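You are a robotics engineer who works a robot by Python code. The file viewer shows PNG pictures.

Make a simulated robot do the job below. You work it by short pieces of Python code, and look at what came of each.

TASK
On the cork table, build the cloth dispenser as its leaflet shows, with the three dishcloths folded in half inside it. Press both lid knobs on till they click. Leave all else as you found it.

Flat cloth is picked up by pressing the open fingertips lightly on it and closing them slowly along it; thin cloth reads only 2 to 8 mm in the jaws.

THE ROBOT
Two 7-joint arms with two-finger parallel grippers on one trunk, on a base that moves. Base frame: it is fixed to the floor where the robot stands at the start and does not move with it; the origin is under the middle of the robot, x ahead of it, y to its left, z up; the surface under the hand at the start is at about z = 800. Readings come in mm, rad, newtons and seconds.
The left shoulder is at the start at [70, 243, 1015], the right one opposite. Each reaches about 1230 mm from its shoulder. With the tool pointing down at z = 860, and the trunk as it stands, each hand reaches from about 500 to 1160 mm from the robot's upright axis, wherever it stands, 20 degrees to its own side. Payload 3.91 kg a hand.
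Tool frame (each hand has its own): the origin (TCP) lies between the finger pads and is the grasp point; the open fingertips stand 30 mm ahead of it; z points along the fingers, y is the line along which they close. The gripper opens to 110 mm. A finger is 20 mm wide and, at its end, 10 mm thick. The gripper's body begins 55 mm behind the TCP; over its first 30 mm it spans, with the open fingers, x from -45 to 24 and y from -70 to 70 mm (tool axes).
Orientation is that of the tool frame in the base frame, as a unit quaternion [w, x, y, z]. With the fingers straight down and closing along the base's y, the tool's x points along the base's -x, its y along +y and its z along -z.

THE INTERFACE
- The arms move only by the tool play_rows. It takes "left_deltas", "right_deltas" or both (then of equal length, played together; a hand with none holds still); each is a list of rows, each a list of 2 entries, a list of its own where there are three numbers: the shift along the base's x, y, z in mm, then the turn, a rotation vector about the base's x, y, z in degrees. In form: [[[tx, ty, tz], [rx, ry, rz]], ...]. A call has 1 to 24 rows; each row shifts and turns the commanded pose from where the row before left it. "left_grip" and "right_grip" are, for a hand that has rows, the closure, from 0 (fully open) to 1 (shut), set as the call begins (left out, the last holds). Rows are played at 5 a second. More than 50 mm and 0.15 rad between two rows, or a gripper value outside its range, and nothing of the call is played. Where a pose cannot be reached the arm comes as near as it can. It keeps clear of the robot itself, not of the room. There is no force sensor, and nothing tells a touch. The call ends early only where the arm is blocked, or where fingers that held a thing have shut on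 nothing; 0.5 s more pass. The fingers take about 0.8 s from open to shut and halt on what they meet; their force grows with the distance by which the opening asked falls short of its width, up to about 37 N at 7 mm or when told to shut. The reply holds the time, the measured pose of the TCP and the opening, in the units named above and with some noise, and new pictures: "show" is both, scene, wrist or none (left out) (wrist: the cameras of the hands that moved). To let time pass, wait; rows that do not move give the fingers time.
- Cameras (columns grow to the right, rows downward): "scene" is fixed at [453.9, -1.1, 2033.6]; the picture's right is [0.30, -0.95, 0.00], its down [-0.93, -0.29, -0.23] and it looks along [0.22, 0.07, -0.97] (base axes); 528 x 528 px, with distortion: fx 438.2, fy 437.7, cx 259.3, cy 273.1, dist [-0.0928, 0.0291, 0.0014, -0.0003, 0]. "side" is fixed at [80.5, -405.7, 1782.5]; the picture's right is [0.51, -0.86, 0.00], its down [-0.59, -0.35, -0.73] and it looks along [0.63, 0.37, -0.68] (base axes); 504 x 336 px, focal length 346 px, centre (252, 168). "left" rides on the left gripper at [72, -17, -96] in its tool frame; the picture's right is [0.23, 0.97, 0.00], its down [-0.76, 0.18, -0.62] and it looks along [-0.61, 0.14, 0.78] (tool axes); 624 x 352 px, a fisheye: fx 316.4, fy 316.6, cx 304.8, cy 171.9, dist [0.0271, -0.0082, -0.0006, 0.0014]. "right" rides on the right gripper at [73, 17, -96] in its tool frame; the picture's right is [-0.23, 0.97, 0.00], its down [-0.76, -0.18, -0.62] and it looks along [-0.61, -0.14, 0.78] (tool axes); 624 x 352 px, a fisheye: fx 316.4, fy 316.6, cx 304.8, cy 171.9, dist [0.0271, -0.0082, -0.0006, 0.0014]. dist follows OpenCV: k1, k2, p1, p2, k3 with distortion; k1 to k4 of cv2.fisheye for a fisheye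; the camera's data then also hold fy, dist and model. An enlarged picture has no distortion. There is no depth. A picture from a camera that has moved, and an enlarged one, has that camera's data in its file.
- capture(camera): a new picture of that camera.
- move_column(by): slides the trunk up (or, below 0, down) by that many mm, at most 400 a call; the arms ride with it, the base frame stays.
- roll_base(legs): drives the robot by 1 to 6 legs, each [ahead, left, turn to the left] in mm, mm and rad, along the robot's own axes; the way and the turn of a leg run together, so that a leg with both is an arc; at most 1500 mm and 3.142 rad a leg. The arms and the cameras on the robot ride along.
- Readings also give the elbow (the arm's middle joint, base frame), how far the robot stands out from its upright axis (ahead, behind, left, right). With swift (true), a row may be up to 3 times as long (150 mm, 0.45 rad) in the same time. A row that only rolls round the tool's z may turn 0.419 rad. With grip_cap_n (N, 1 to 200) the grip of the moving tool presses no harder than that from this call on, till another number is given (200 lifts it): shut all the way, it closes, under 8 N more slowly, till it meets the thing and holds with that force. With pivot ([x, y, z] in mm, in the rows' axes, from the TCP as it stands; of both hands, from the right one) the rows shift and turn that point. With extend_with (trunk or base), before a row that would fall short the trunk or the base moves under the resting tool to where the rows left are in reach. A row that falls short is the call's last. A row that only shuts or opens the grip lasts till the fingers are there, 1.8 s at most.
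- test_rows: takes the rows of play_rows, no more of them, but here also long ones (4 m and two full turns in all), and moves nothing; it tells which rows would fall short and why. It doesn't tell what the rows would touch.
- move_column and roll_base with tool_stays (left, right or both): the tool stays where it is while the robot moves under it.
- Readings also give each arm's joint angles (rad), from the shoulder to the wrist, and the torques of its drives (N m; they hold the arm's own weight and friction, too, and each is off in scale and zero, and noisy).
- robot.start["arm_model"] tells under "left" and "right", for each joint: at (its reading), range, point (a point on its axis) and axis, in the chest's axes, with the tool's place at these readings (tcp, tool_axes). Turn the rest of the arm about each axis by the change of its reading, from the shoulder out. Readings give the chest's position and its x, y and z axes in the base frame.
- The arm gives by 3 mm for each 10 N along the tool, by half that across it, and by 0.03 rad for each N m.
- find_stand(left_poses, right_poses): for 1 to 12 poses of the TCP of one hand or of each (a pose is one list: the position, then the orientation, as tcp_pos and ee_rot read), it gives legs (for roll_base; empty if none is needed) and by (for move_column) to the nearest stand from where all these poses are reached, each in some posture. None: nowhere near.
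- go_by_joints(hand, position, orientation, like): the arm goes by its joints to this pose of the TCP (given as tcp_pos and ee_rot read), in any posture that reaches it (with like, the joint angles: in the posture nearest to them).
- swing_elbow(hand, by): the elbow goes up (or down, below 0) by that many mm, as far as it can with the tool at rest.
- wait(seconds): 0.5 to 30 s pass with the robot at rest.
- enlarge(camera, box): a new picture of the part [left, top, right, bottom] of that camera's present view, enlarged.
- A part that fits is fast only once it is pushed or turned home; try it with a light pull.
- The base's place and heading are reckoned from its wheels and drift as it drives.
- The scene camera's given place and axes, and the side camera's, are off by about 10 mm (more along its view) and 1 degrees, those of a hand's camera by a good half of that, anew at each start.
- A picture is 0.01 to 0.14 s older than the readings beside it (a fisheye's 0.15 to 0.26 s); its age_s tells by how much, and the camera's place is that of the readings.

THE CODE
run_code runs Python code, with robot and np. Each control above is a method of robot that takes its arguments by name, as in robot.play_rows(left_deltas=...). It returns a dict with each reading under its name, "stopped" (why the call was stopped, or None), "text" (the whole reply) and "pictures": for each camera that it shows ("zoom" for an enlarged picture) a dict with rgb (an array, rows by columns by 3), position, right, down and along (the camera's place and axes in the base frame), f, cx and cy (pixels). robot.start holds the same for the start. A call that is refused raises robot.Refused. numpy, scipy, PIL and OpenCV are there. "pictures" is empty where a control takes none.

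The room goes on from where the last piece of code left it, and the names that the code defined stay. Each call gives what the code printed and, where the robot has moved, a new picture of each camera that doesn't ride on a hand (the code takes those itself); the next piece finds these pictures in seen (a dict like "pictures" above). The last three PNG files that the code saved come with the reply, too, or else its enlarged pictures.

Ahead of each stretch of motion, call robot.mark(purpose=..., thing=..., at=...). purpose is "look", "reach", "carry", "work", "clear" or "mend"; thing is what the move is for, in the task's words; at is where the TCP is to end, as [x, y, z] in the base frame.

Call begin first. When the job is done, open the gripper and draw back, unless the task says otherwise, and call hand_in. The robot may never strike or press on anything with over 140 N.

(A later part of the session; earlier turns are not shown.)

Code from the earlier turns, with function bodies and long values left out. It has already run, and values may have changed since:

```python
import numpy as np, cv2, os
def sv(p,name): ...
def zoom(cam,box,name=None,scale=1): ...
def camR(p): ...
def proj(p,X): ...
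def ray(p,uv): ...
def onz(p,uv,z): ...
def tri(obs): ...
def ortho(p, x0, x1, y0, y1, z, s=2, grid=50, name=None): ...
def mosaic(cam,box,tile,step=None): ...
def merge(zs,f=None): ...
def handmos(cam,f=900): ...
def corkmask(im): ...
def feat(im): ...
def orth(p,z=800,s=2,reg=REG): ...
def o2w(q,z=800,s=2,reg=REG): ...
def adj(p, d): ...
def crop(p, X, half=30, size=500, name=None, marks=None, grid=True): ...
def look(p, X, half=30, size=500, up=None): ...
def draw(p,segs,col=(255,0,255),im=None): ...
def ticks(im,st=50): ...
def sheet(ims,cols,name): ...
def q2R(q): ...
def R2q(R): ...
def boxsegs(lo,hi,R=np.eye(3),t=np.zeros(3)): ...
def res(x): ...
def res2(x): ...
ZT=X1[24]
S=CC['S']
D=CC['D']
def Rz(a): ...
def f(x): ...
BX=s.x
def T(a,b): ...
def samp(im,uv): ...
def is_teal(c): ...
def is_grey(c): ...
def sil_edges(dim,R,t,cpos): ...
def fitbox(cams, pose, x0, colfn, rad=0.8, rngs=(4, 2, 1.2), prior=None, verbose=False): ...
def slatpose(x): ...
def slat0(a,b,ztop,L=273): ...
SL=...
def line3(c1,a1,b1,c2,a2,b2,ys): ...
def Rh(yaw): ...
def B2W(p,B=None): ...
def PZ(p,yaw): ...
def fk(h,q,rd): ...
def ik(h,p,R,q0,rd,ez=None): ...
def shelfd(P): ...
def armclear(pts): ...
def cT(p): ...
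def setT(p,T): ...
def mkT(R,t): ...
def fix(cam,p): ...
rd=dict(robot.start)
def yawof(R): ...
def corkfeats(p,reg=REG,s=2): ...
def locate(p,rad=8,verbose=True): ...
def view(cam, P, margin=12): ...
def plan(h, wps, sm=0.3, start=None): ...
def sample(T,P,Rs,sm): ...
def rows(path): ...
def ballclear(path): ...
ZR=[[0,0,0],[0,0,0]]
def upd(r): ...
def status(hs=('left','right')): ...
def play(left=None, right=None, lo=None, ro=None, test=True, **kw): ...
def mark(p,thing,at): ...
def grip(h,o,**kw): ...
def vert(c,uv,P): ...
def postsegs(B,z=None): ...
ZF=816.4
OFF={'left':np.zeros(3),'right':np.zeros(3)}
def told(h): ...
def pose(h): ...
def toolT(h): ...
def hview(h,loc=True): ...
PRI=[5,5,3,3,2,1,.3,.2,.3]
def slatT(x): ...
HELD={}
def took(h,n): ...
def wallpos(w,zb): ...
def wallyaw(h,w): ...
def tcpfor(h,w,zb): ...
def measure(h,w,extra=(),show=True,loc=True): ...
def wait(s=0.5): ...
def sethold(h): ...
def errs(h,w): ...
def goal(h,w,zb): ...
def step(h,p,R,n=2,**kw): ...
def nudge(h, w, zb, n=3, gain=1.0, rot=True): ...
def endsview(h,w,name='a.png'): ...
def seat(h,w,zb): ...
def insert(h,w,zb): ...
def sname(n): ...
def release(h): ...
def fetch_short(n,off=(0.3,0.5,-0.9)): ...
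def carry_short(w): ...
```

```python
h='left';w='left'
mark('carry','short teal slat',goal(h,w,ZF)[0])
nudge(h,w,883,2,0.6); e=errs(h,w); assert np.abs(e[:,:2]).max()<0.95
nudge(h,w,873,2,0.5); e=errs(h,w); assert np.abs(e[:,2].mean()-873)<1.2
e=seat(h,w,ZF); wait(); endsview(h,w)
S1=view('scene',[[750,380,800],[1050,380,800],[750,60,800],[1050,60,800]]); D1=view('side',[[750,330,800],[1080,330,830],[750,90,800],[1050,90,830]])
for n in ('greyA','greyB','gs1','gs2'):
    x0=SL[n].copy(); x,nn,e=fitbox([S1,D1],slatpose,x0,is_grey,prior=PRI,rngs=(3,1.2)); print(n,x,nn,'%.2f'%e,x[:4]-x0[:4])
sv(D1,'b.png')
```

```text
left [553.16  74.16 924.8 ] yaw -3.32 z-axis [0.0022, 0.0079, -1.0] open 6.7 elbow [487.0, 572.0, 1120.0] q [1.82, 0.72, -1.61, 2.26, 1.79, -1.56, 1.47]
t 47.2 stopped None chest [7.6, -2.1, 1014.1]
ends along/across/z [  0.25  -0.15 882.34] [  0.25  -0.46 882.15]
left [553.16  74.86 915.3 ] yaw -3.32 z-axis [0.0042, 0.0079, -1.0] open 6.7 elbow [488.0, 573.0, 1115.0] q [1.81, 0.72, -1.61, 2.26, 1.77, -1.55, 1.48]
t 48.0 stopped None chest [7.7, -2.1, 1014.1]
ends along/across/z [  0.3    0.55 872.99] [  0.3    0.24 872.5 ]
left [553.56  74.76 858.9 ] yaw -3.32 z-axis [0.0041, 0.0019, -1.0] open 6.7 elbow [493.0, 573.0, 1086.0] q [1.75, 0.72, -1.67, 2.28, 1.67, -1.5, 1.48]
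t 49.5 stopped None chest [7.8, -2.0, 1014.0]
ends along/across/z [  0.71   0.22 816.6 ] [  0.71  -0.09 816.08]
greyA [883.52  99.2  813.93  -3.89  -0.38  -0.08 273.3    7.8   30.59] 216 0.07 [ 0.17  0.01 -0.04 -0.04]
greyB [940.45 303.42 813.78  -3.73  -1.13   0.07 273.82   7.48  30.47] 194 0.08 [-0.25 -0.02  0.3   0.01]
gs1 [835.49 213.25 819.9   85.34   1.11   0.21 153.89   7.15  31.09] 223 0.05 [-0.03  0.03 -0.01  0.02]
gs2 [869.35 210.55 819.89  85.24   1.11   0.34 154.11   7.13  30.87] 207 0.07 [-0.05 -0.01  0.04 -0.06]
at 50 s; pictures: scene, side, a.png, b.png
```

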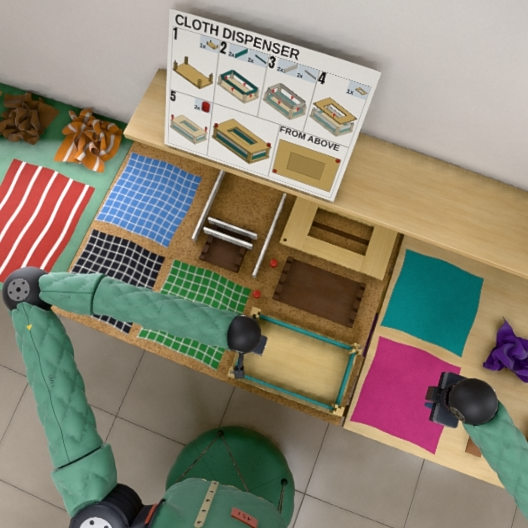

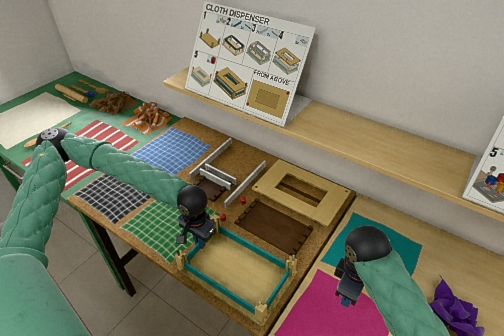

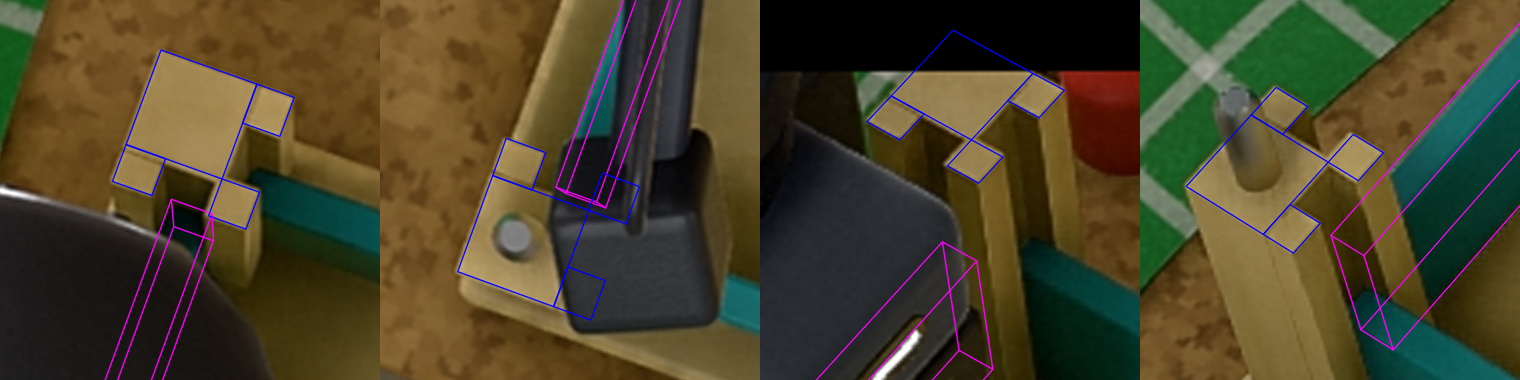

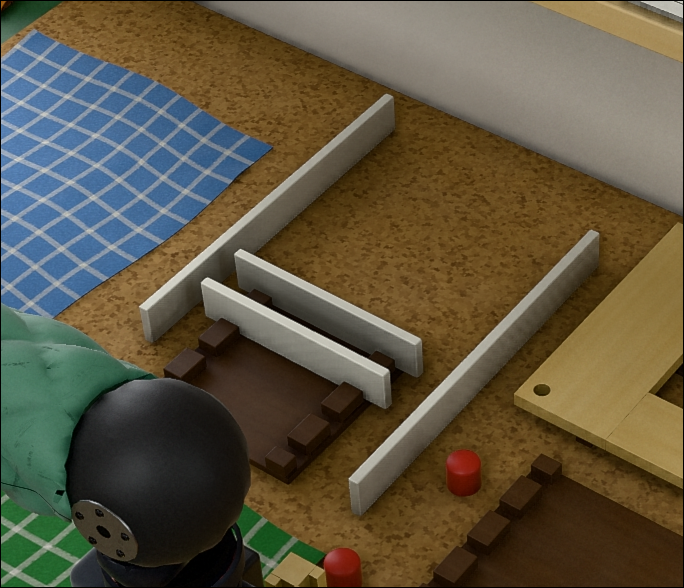

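```python
def fetch_long(n,shift=0,off=(0.2,0.3,-1.0)):
    h='left'; a=SL[n]; u=Rz(a[3])@[1,0,0]; g=np.array([a[0],a[1],a[2]+22])-shift*u; yw=a[3]
    OFF[h]=np.array(off,float); t=pose(h)[0]; mark('reach',sname(n),g)
    up=[t[0],t[1],max(t[2]+45,925)]; mid=t+(g-t)*0.2; mid[2]=955
    play(left=plan(h,[(up,None,150),(mid,Rh(yawof(pose(h)[1])*.8+yw*.2),220),(g-130*u+[0,0,100],yw,230),(g-55*u+[0,0,42],yw,170),(g-22*u+[0,0,18],yw,110),(g,yw,70)]))
    d=pose(h)[0]-g; assert np.abs(d).max()<2.5,d
    play(left=[ZR]*4,lo=0); assert 5<rd['left_gripper_width']<9; took(h,n)
def carry_long(w,mid):
    h='left'; t=pose(h)[0]; n=HELD[h]['n']; p,R=tcpfor(h,w,889); u=Rz(SL[n][3])@[1,0,0]; mark('carry',sname(n),p)
    ex=max(0,t[0]-(888.5+.0774*t[1])+20)
    play(left=plan(h,[(t+[0,0,8],None,60),(t-(30+ex)*u+[0,0,24],None,130),(t-(95+ex)*u+[0,0,75],None,200),(mid,-55,230),(p+[0,0,34],R,200),(p,R,80)]))
    wait(); measure(h,w,extra=[hview('right')]); sethold(h); return errs(h,w)
release('left'); fetch_long('greyA'); carry_long('far',[705,30,968])
cams=HELD['left']['cams']
for w in('near','right','left'):
    x0=np.r_[wallpos(w,ZF),wallyaw('left',w),0,0,274 if w=='near' else 154,7.4,31.2]
    cs=[view('scene',[B2W([a,b,850]) for a in(-100,100) for b in(-160,160)]),view('side',[B2W([a,b,850]) for a in(-100,100) for b in(-160,160)])] if w=='near' else cs
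    x,nn,e=fitbox(cs,slatpose,x0,is_teal,prior=[1,1,1,1,1,1,.1,.1,1],rngs=(2,1.2)); print(w,x,nn,e,'top',x[2]+x[8]/2,'bottom',x[2]-x[8]/2)
```

```text
left [553.16  74.66 859.2 ] yaw -3.32 z-axis [0.0041, 0.0019, -1.0] open 23.7 elbow [494.0, 573.0, 1086.0] q [1.75, 0.72, -1.67, 2.28, 1.67, -1.5, 1.48]
t 50.6 stopped None chest [7.7, -2.1, 1014.0]
left [883.7  99.5 835.6] yaw -3.90 z-axis [-0.0059, 0.0022, -1.0] open 23.7 elbow [553.0, 484.0, 1058.0] q [1.67, 0.53, -1.68, 1.48, 1.66, -1.52, 0.88]
t 54.3 stopped None chest [9.0, -2.5, 1013.8]
left [883.4  99.3 836. ] yaw -3.90 z-axis [-0.0059, 0.0042, -1.0] open 6.7 elbow [553.0, 484.0, 1058.0] q [1.67, 0.53, -1.68, 1.48, 1.66, -1.52, 0.88]
t 55.4 stopped None chest [9.1, -2.4, 1013.8]
left {'n': 'greyA', 't': array([-0.09,  0.  , 22.04]), 'L': 274}
left [629.1 -73.7 926. ] yaw -93.56 z-axis [-0.0085, 0.0003, -1.0] open 6.7 elbow [573.0, 427.0, 1094.0] q [1.72, 0.42, -1.52, 1.96, 1.74, -1.61, -0.08]
t 59.7 stopped None chest [8.5, -3.3, 1013.5]
locate 367 of 377 [ 0.47  0.39  0.29 -0.08  0.08 -0.  ] med 0.12
right true-told tcp [-0.06 -1.08 -0.01] [ 0.02 -0.11 -0.07]
locate 695 of 722 [-0.55  1.33  1.11 -0.14 -0.02 -0.02] med 0.12
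left true-told tcp [0.61 1.21 0.02] [-0.06 -0.02 -0.11]
slat [629.41 -72.94 904.55 -93.55  -2.84  -0.37 274.04   6.7   30.83] 187 0.08 pred [629.22 -72.58 905.38]
 end 1 along -0.71 across -0.36 zbottom 890.03
 end -1 along -0.71 across -0.23 zbottom 888.27
ends along/across/z [ -0.71   0.27 889.93] [ -0.7    0.4  888.17]
near [460.67 -63.85 831.7  -93.69  -0.8   -0.07 273.97   7.39  30.35] 213 0.07111156487792494 top 846.8738573431763 bottom 816.5243990260335
right [ 534.29 -212.23  831.06   -3.67    0.19   -0.36  154.      6.69   36.29] 160 0.05291296919639532 top 849.2044386786979 bottom 812.915044625157
left [554.03  76.49 828.87  -3.29   3.66  -0.03 153.97   7.37  35.67] 167 0.06311626845520785 top 846.699779358186 bottom 811.0331172494945
at 60 s; pictures: scene, side, a.png
```

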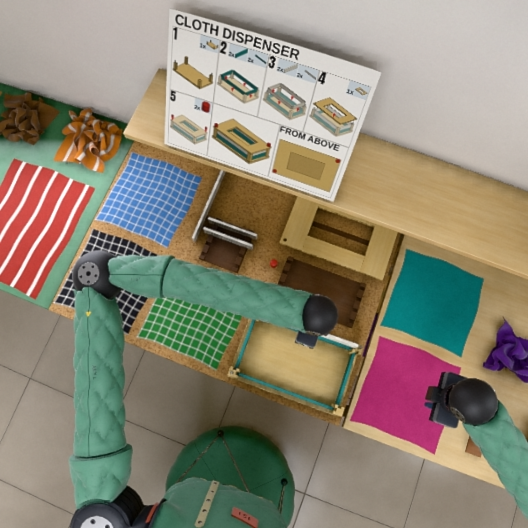

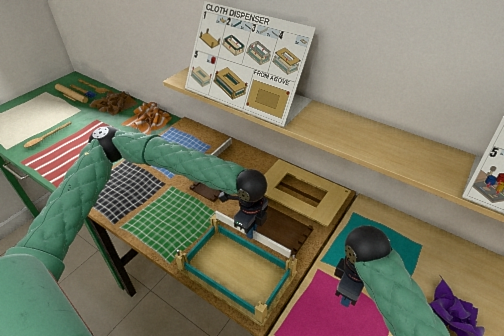

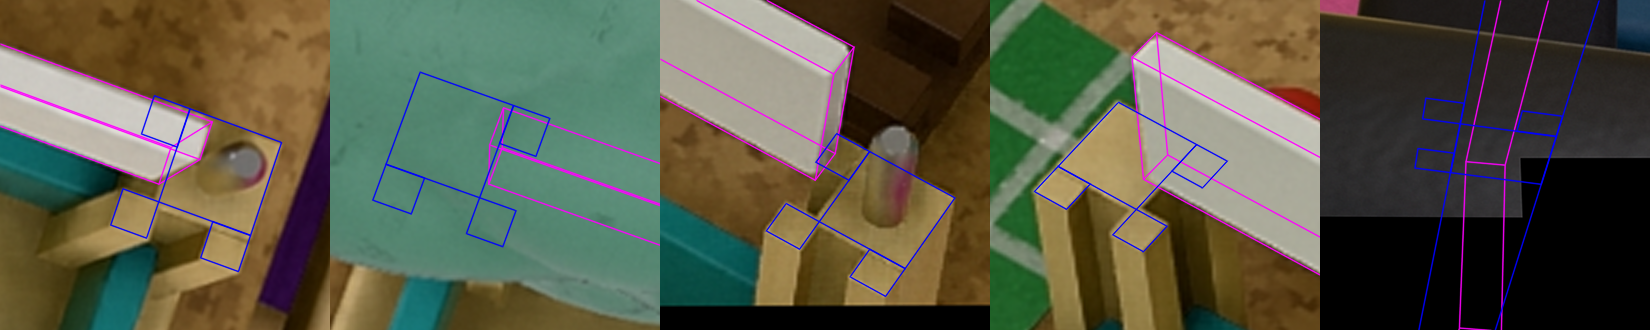

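```python
ZG=847.5
def insert(h,w,zb):
    mark('carry',sname(HELD[h]['n']),goal(h,w,zb)[0])
    nudge(h,w,884,2,0.7); e=errs(h,w)
    assert np.abs(e[:,:2]).max()<0.95,'not lined up'
    nudge(h,w,873,2,0.5); e=errs(h,w)
    assert np.abs(e[:,2].mean()-873)<1.2 and abs(e[0,2]-e[1,2])<3.5,'not entering'
    e=seat(h,w,zb); assert np.abs(e[:,2]-zb).max()<2.2,'not seated'
_grip=grip
def grip(h,o,**kw): return play(**{h:[ZR]*(4 if o==0 else 1),h[0]+'o':o},test=False,**kw)
insert('left','far',ZG); endsview('left','far','b.png')
release('left'); fetch_short('gs1'); carry_short('right')
```

```text
left [629.11 -72.79 922.42] yaw -93.49 z-axis [-0.0085, 0.0003, -1.0] open 6.7 elbow [574.0, 427.0, 1091.0] q [1.72, 0.42, -1.53, 1.96, 1.74, -1.61, -0.08]
t 60.9 stopped None chest [8.5, -3.3, 1013.5]
ends along/across/z [ -0.39  -0.01 884.93] [ -0.39   0.12 883.17]
left [628.51 -73.29 911.32] yaw -93.56 z-axis [-0.0085, 0.0003, -1.0] open 6.7 elbow [575.0, 427.0, 1085.0] q [1.71, 0.42, -1.54, 1.96, 1.72, -1.6, -0.08]
t 61.5 stopped None chest [8.5, -3.3, 1013.5]
ends along/across/z [  0.14  -0.77 873.83] [  0.15  -0.26 872.07]
left [628.81 -73.59 886.62] yaw -93.49 z-axis [-0.0069, 0.0045, -1.0] open 6.7 elbow [576.0, 426.0, 1075.0] q [1.69, 0.42, -1.57, 1.97, 1.69, -1.58, -0.08]
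t 62.6 stopped None chest [8.0, -3.4, 1014.3]
ends along/across/z [  0.26  -0.22 848.54] [  0.26  -0.08 847.96]
left [629.61 -73.19 884.72] yaw -93.49 z-axis [-0.0057, 0.0002, -1.0] open 23.7 elbow [576.0, 428.0, 1073.0] q [1.69, 0.42, -1.57, 1.97, 1.69, -1.57, -0.08]
t 63.1 stopped None chest [8.6, -3.3, 1014.1]
left [834.5 213.3 843. ] yaw -94.78 z-axis [0.0014, -0.0015, -1.0] open 23.7 elbow [489.0, 586.0, 1034.0] q [1.62, 0.75, -1.59, 1.66, 1.6, -1.57, -0.74]
t 66.8 stopped None chest [8.5, -1.6, 1015.1]
left [835.1 213.3 842.5] yaw -94.78 z-axis [-0.0001, -0.0028, -1.0] open 6.7 elbow [490.0, 585.0, 1034.0] q [1.62, 0.75, -1.59, 1.66, 1.6, -1.57, -0.75]
t 67.9 stopped None chest [8.6, -1.5, 1015.0]
left {'n': 'gs1', 't': array([ 0.02,  0.  , 22.59]), 'L': 154}
left [ 535.6 -212.9  926.4] yaw -3.55 z-axis [-0.0019, 0.0021, -1.0] open 6.7 elbow [594.0, 287.0, 1149.0] q [1.82, 0.15, -1.59, 1.94, 1.8, -1.5, 1.72]
t 72.4 stopped None chest [8.3, -4.6, 1014.5]
locate 376 of 387 [ 0.68  0.71 -0.11 -0.07  0.06 -0.  ] med 0.13
right true-told tcp [ 0.01 -0.93 -0.13] [ 0.03 -0.13 -0.07]
locate 201 of 206 [-0.47 -0.32  1.16 -0.03 -0.05 -0.02] med 0.18
left true-told tcp [-0.28  0.22  0.06] [-0.03 -0.13 -0.02]
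slat [ 536.93 -212.56  904.05   -3.42    0.02    0.1   155.49    7.92   30.95] 173 0.09 pred [ 535.26 -212.73  905.07]
 end 1 along 0.71 across -0.09 zbottom 888.44
 end -1 along 0.71 across -0.36 zbottom 888.71
ends along/across/z [  0.71  -0.06 888.42] [  0.71  -0.33 888.68]
at 73 s; pictures: scene, side, b.png, a.png
```

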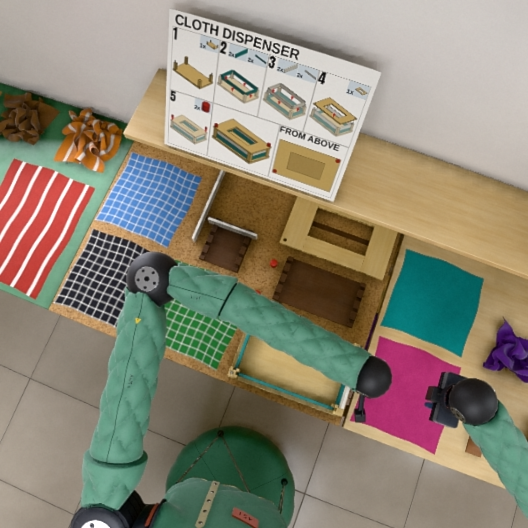

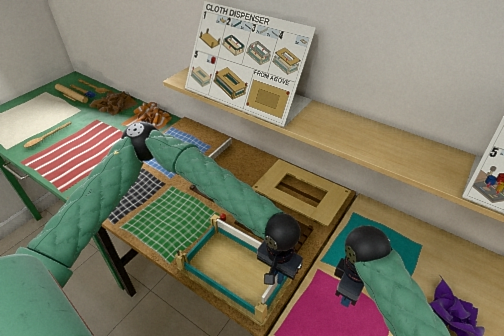

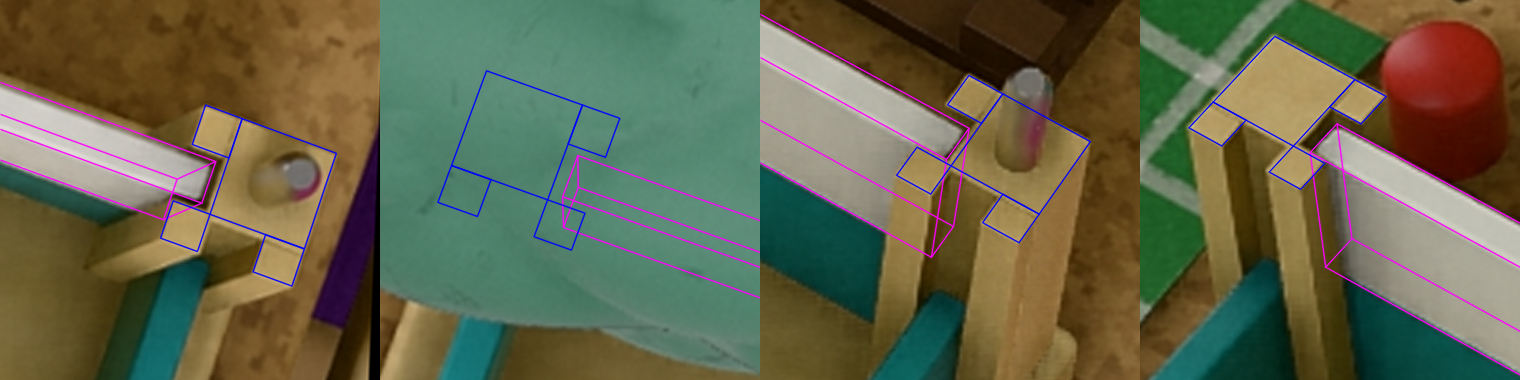

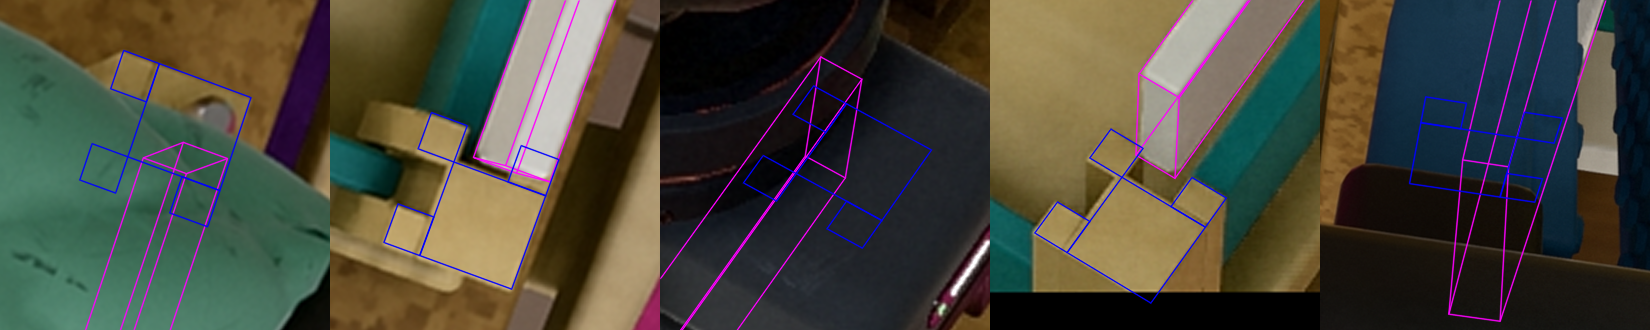

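```python
x=HELD['left']['x']; x[:3]-=Rz(x[3])@[(x[6]-154)/2,0,0]; x[6]=154; sethold('left'); errs('left','right')
insert('left','right',ZG); endsview('left','right','b.png')
release('left'); fetch_short('gs2'); carry_short('left')
```

```text
ends along/across/z [ -0.04  -0.07 888.42] [ -0.04  -0.34 888.68]
left [ 535.32 -212.38  922.86] yaw -3.55 z-axis [0.0001, 0.002, -1.0] open 6.7 elbow [593.0, 287.0, 1149.0] q [1.82, 0.15, -1.6, 1.94, 1.8, -1.49, 1.72]
t 73.7 stopped None chest [8.2, -4.6, 1014.0]
ends along/across/z [  0.01   0.34 883.77] [  0.01   0.07 883.73]
left [ 534.92 -212.78  911.96] yaw -3.55 z-axis [-0.0019, 0.0021, -1.0] open 6.7 elbow [595.0, 286.0, 1143.0] q [1.81, 0.15, -1.61, 1.94, 1.79, -1.48, 1.72]
t 74.5 stopped None chest [8.3, -4.5, 1014.0]
ends along/across/z [ -0.44  -0.09 872.72] [ -0.44  -0.36 872.98]
left [ 535.12 -212.38  887.16] yaw -3.55 z-axis [0.002, -0.0001, -1.0] open 6.7 elbow [598.0, 285.0, 1129.0] q [1.79, 0.15, -1.63, 1.95, 1.75, -1.46, 1.73]
t 75.3 stopped None chest [8.3, -4.5, 1014.1]
ends along/across/z [ -0.11   0.25 848.23] [ -0.11  -0.02 847.87]
left [ 535.42 -212.68  885.76] yaw -3.55 z-axis [0.0, 0.0, -1.0] open 23.7 elbow [598.0, 285.0, 1128.0] q [1.78, 0.15, -1.63, 1.95, 1.75, -1.46, 1.73]
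t 76.1 stopped None chest [8.2, -4.5, 1014.0]
left [869.6 210.4 842.2] yaw -94.62 z-axis [0.0028, -0.0001, -1.0] open 23.7 elbow [505.0, 565.0, 1032.0] q [1.61, 0.7, -1.58, 1.56, 1.6, -1.58, -0.79]
t 80.7 stopped None chest [8.8, -1.6, 1014.5]
left [869.3 210.2 841.8] yaw -94.62 z-axis [0.0, 0.0, -1.0] open 6.7 elbow [506.0, 565.0, 1032.0] q [1.61, 0.7, -1.58, 1.56, 1.6, -1.58, -0.79]
t 81.8 stopped None chest [8.8, -1.6, 1014.5]
left {'n': 'gs2', 't': array([ 0.37,  0.  , 21.95]), 'L': 154}
left [554.7  75.7 926.2] yaw -3.90 z-axis [0.0002, 0.006, -1.0] open 6.7 elbow [488.0, 574.0, 1114.0] q [1.8, 0.73, -1.58, 2.25, 1.79, -1.57, 1.46]
t 86.1 stopped None chest [7.6, -2.1, 1014.1]
locate 1077 of 1092 [-0.28 -0.21  0.93 -0.02 -0.01 -0.  ] med 0.11
left true-told tcp [0.03 0.24 0.02] [-0.04 -0.03 -0.01]
slat [554.62  75.58 903.94  -3.86  -0.95   0.17 154.03   7.39  30.92] 142 0.06 pred [553.77  75.4  904.77]
 end 1 along 0.64 across -0.25 zbottom 888.26
 end -1 along 0.65 across 0.65 zbottom 888.71
ends along/across/z [  0.65   0.09 888.21] [  0.65   1.   888.67]
at 87 s; pictures: scene, side, b.png, a.png
```

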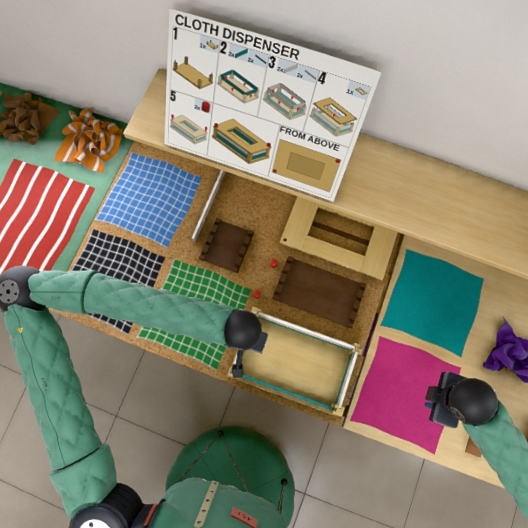

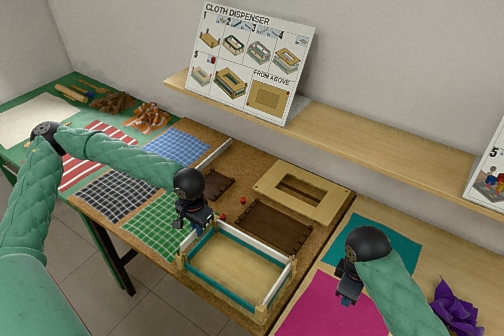

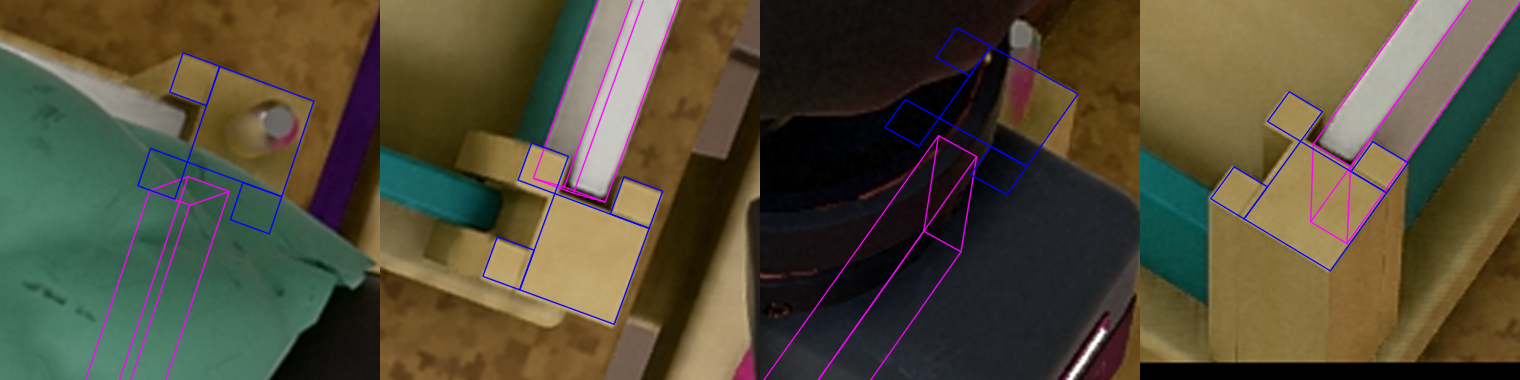

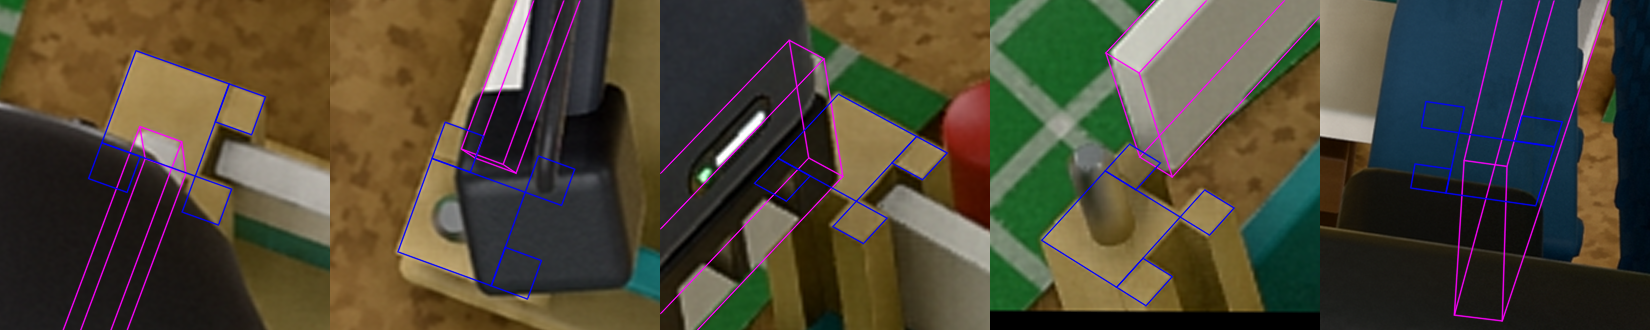

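```python
insert('left','left',ZG); endsview('left','left','b.png')
release('left'); fetch_long('greyB',25); carry_long('near',[610,120,972])
```

```text
left [553.63  74.84 922.32] yaw -3.44 z-axis [-0.0018, 0.0061, -1.0] open 6.7 elbow [488.0, 573.0, 1112.0] q [1.8, 0.72, -1.59, 2.26, 1.78, -1.57, 1.47]
t 87.2 stopped None chest [7.7, -2.1, 1014.1]
ends along/across/z [  0.09   0.29 883.66] [  0.09  -0.05 884.42]
left [554.13  74.54 911.42] yaw -3.44 z-axis [-0.0018, 0.0061, -1.0] open 6.7 elbow [490.0, 573.0, 1105.0] q [1.78, 0.72, -1.6, 2.26, 1.76, -1.56, 1.47]
t 87.9 stopped None chest [7.8, -2.0, 1014.0]
ends along/across/z [  0.61   0.02 872.76] [  0.61  -0.32 873.52]
left [552.93  74.94 886.32] yaw -3.44 z-axis [0.0002, 0.006, -1.0] open 6.7 elbow [492.0, 573.0, 1091.0] q [1.75, 0.72, -1.62, 2.27, 1.71, -1.54, 1.48]
t 88.9 stopped None chest [7.6, -2.0, 1014.1]
ends along/across/z [ -0.54   0.35 847.82] [ -0.54   0.01 848.26]
left [553.23  75.14 885.52] yaw -3.44 z-axis [-0.0019, 0.0041, -1.0] open 23.7 elbow [492.0, 574.0, 1090.0] q [1.75, 0.73, -1.62, 2.27, 1.71, -1.54, 1.48]
t 89.7 stopped None chest [7.7, -2.1, 1014.1]
left [916.  304.8 835.5] yaw -3.90 z-axis [0.0041, 0.0019, -1.0] open 23.7 elbow [490.0, 584.0, 1045.0] q [1.65, 0.75, -1.66, 1.42, 1.63, -1.54, 0.6]
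t 93.7 stopped None chest [8.8, -1.2, 1013.4]
left [915.8 304.7 835.1] yaw -3.90 z-axis [0.0021, 0.0039, -1.0] open 6.9 elbow [490.0, 583.0, 1045.0] q [1.65, 0.75, -1.66, 1.42, 1.63, -1.54, 0.6]
t 95.0 stopped None chest [8.8, -1.2, 1013.4]
left {'n': 'greyB', 't': array([-24.89,   0.  ,  21.66]), 'L': 274}
left [462.8 -37.7 926.4] yaw -93.49 z-axis [-0.0084, 0.0031, -1.0] open 6.9 elbow [560.0, 454.0, 1109.0] q [1.75, 0.47, -1.49, 2.32, 1.8, -1.58, 0.22]
t 99.6 stopped None chest [7.7, -3.2, 1014.2]
locate 369 of 380 [ 0.71  0.62  0.09 -0.08  0.08  0.  ] med 0.12
right true-told tcp [ 0.06 -0.97 -0.15] [ 0.03 -0.11 -0.07]
locate 150 of 153 [-0.25  1.83  1.08 -0.16 -0.   -0.05] med 0.14
left true-told tcp [0.97 1.53 0.08] [-0.16  0.05 -0.07]
slat [462.23 -61.07 905.17 -93.6   -1.54  -0.05 274.4    7.47  30.49] 165 0.08 pred [462.08 -61.15 906.06]
 end 1 along -2.37 across 0.29 zbottom 890.04
 end -1 along -2.37 across 0.64 zbottom 889.81
ends along/across/z [ -2.37   0.56 889.79] [ -2.37   0.91 889.55]
at 100 s; pictures: scene, side, b.png, a.png
```

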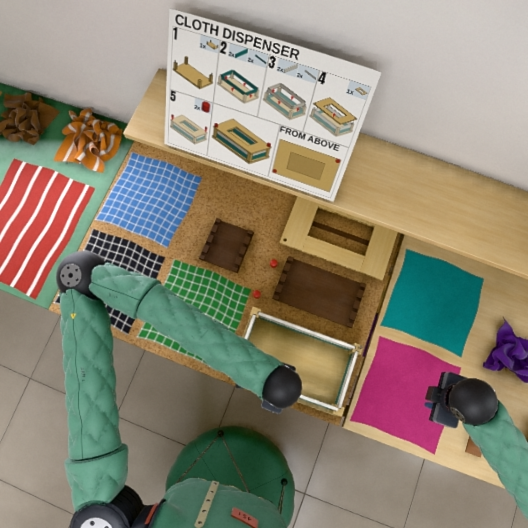

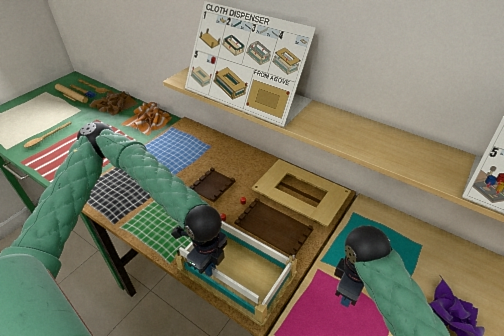

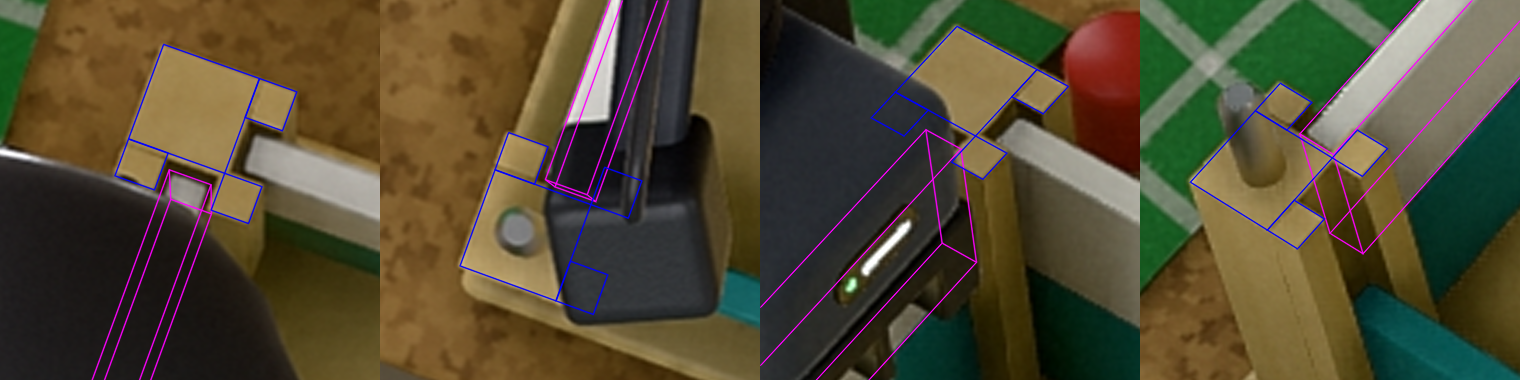

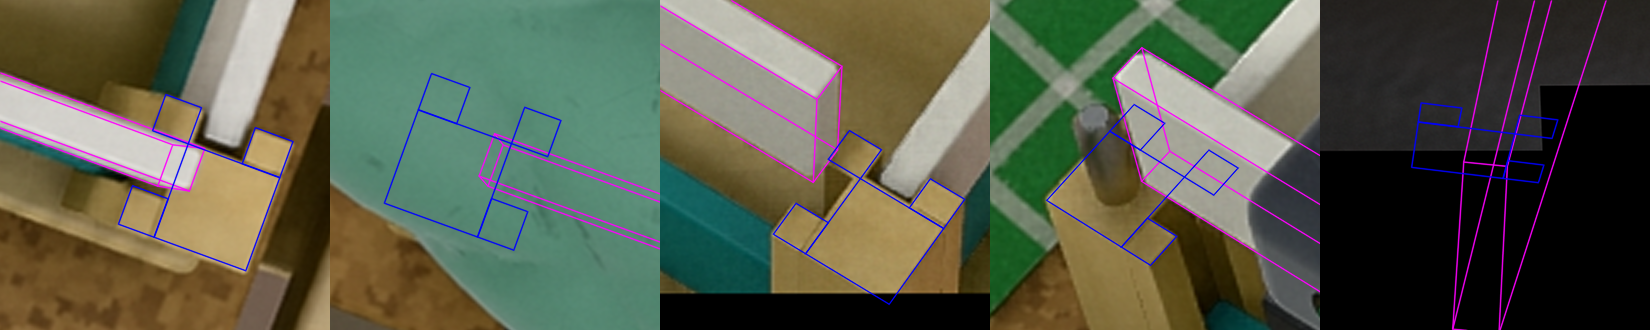

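```python
h='left';w='near'
mark('carry','long grey slat',goal(h,w,ZG)[0])
nudge(h,w,884,2,0.85); e=errs(h,w); assert np.abs(e[:,:2]).max()<0.95
nudge(h,w,873,2,0.4); e=errs(h,w); assert np.abs(e[:,2].mean()-873)<1.2
e=seat(h,w,ZG+.3); release(h); endsview(h,w)
```

```text
left [462.77 -38.67 922.08] yaw -93.49 z-axis [-0.0084, 0.0031, -1.0] open 6.9 elbow [562.0, 452.0, 1106.0] q [1.75, 0.46, -1.5, 2.32, 1.79, -1.57, 0.23]
t 100.8 stopped None chest [7.8, -3.1, 1014.1]
ends along/across/z [ -0.01  -0.29 884.09] [ -0.01   0.06 883.85]
left [462.67 -38.97 911.48] yaw -93.49 z-axis [-0.0084, 0.0031, -1.0] open 6.9 elbow [563.0, 451.0, 1099.0] q [1.74, 0.46, -1.51, 2.32, 1.77, -1.57, 0.23]
t 101.7 stopped None chest [7.9, -3.0, 1014.2]
ends along/across/z [  0.29  -0.38 873.49] [  0.29  -0.02 873.25]
left [462.57 -38.87 885.78] yaw -93.49 z-axis [-0.0099, -0.0011, -0.9999] open 6.9 elbow [566.0, 451.0, 1082.0] q [1.7, 0.46, -1.54, 2.33, 1.72, -1.55, 0.24]
t 102.5 stopped None chest [7.9, -3.1, 1014.2]
ends along/across/z [  0.36  -0.53 848.47] [  0.36  -0.18 847.06]
left [463.17 -38.87 885.48] yaw -93.49 z-axis [-0.0113, 0.0003, -0.9999] open 23.9 elbow [566.0, 451.0, 1082.0] q [1.7, 0.46, -1.54, 2.33, 1.72, -1.55, 0.23]
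t 103.4 stopped None chest [7.8, -3.1, 1014.1]
at 103 s; pictures: scene, side, a.png
```

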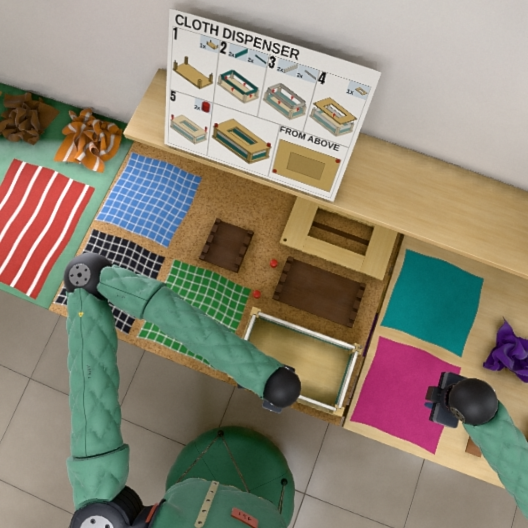

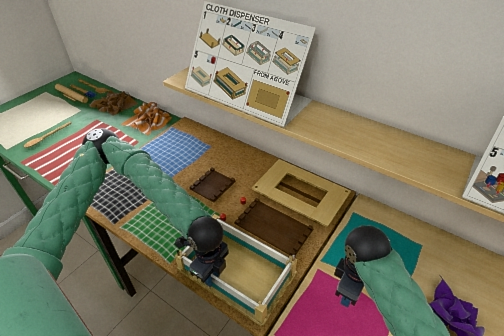

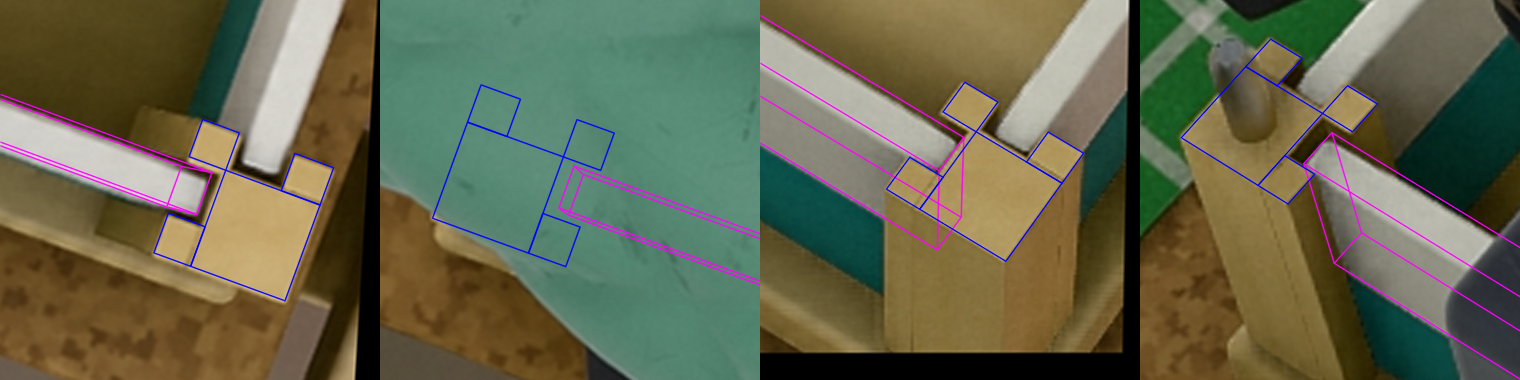

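```python
CL={'green':np.array([[734.6,351.2],[710.6,105.8],[460.7,131.8],[485.1,380.7]]),'black':np.array([[757,627],[733,379.7],[482.6,405.6],[506.8,654.7]]),'blue':np.array([[1036,605.2],[1011.6,357.2],[762,383.7],[785.3,631.4]])}
ims=[];MID={}
for n,c in CL.items():
    cen=c.mean(0); e=(c[0]+c[3]-c[1]-c[2])/2; yw=np.degrees(np.arctan2(e[1],e[0]))-90; Rr=Rz(yw)[:2,:2]
    src=S if n=='blue' else D
    g=np.arange(-150,150,0.5); XX,YY=np.meshgrid(-g,-g,indexing='ij'); W=np.c_[XX.ravel(),YY.ravel()]@Rr.T+cen
    uv=proj(src,np.c_[W,np.full(len(W),ZT+1.5)]).astype(np.float32).reshape(600,600,2); im=cv2.remap(src['rgb'],uv[...,0],uv[...,1],cv2.INTER_LINEAR)
    cv2.line(im,(0,300),(600,300),(255,0,255),1)
    for u in(130,470): cv2.line(im,(u,0),(u,600),(255,0,255),1)
    ims.append(ticks(im)); MID[n]=(cen,yw); print(n,cen,yw,np.linalg.norm(c-np.roll(c,1,0),axis=1))
sheet(ims,3,'a.png')
LPs=[];RPs=[]
for n,(cen,yw) in MID.items():
    e=Rz(yw)[:2,1]*85
    LPs.append(PZ([*(cen+e),828],yw-90)); RPs.append(PZ([*(cen-e),828],yw+90))
LPs+= [PZ(B2W([-40,85,853]),BX[2]-90),PZ([467,84,915],-90)]; RPs+=[PZ(B2W([-40,-85,853]),BX[2]+90),PZ([880,-95,835],85),PZ(B2W([-72,0,905]),BX[2]+90),PZ([623,-220,915],90)]
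print(robot.find_stand(left_poses=LPs,right_poses=RPs)['text'])
for dy in (100,140,180):
    r2=dict(rd); r2['chest position']=list(np.array(rd['chest position'])+[9,dy,-7])
    for h,PP in(('left',LPs),('right',RPs)):
        o=[]
        for p in PP:
            q,e=ik(h,np.array(p[:3]),q2R(p[3:]),np.array(rd[h+'_joint angles']),r2); o.append('%.2f/%.2f(%.0f)'%(q[1],q[3],e))
        print(dy,h,o)
```

```text
green [597.75 242.38] -5.5923606393376275 [251.24 246.57 251.25 250.09]
black [619.85 516.75] -5.545983394279659 [251.73 248.46 251.74 250.27]
blue [898.72 494.38] -5.496509158293733 [252.07 249.2  251.   248.79]
legs: [[0.0, 300.0, 0.0]]
by: 0.0
100 left ['1.01/2.22(0)', '1.40/2.04(0)', '0.92/1.34(0)', '0.39/2.20(0)', '0.52/2.34(0)']
100 right ['0.44/2.07(0)', '-0.07/1.58(0)', '-0.21/0.82(0)', '1.15/2.45(0)', '0.66/1.52(0)', '0.94/2.47(0)', '1.15/2.15(0)']
140 left ['0.94/2.22(0)', '1.36/2.08(0)', '0.89/1.37(0)', '0.31/2.14(0)', '0.43/2.29(0)']
140 right ['0.52/2.12(0)', '0.00/1.66(0)', '-0.12/0.94(0)', '1.24/2.45(0)', '0.72/1.53(0)', '1.05/2.49(0)', '1.21/2.14(0)']
180 left ['0.86/2.21(0)', '1.31/2.11(0)', '0.86/1.40(0)', '0.23/2.08(0)', '0.35/2.23(0)']
180 right ['0.60/2.16(0)', '0.08/1.74(0)', '-0.03/1.03(0)', '1.33/2.43(0)', '0.77/1.53(0)', '1.15/2.49(0)', '1.27/2.12(0)']
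at 103 s; pictures: scene, side, a.png
```

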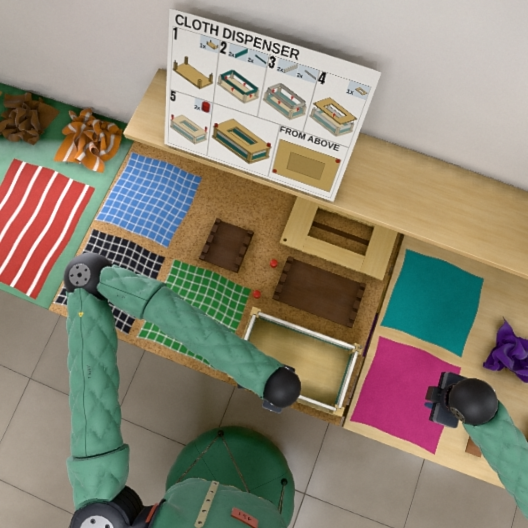

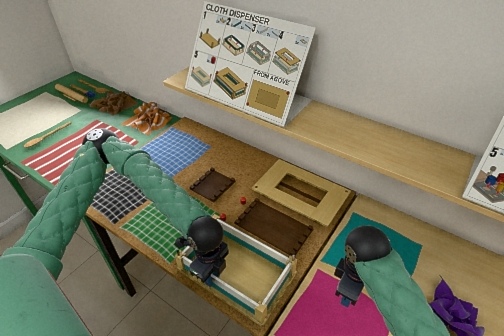

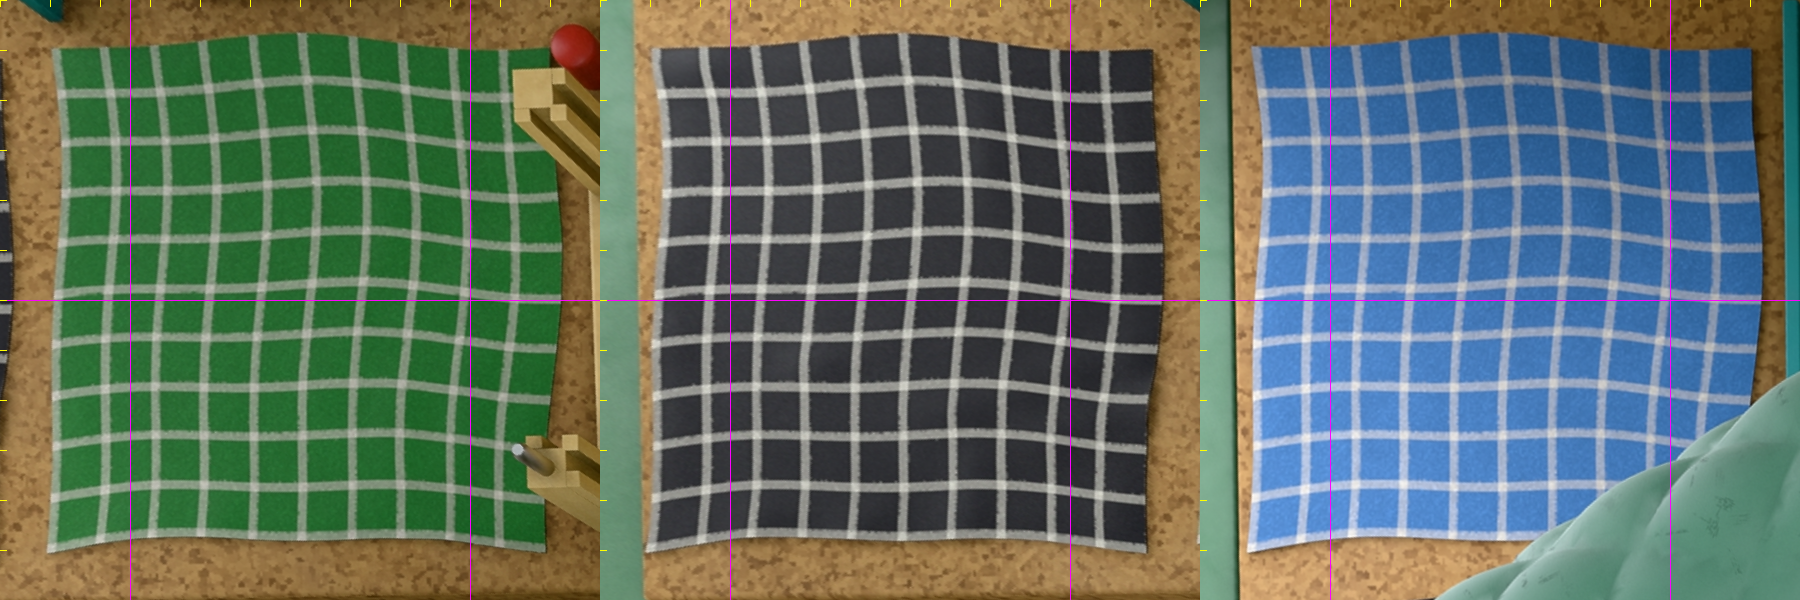

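```python
t=pose('left')[0]; mark('clear','long grey slat',t+[20,10,90])
play(left=plan('left',[(t+[0,0,45],None,150),(t+[20,10,90],None,200)]))
mark('reach','green dishcloth',t+[-5,190,90])
r=robot.roll_base(legs=[[-25,180,0]]); upd(r); print(rd['robot x, y, heading']); wait(); status()
hl=hview('left'); hr=hview('right')
sheet([cv2.resize(hl['rgb'],None,fx=.3,fy=.3,interpolation=cv2.INTER_AREA),cv2.resize(hr['rgb'],None,fx=.3,fy=.3,interpolation=cv2.INTER_AREA)],2,'a.png')
```

```text
left [482.47 -29.17 975.08] yaw -93.49 z-axis [-0.0113, 0.0003, -0.9999] open 23.9 elbow [550.0, 466.0, 1130.0] q [1.8, 0.49, -1.44, 2.26, 1.88, -1.62, 0.16]
t 104.9 stopped None chest [7.8, -3.0, 1014.4]
[-25.5, 186.0, -0.001]
left [457.47 152.93 975.48] yaw -93.49 z-axis [-0.0113, 0.0003, -0.9999] open 23.9 elbow [526.0, 648.0, 1130.0] q [1.8, 0.49, -1.44, 2.26, 1.88, -1.62, 0.16]
right [ 513.66 -217.87  999.65] yaw 86.27 z-axis [0.0029, 0.0027, -1.0] open 23.7 elbow [191.0, -580.0, 1059.0] q [1.83, 1.35, -1.44, 2.25, 1.85, -1.82, -0.57]
t 107.3 stopped None chest [-17.3, 179.3, 1014.5]
locate 1609 of 1626 [-1.   -1.59  0.02 -0.14  0.01 -0.03] med 0.13
left true-told tcp [ 0.77 -0.66  0.07] [-0.06 -0.07 -0.1 ]
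locate 720 of 740 [ 0.62 -1.47 -0.41 -0.05  0.06  0.  ] med 0.13
right true-told tcp [ 0.12 -3.   -0.46] [ 0.04 -0.12  0.03]
at 107 s; pictures: scene, side, a.png
```

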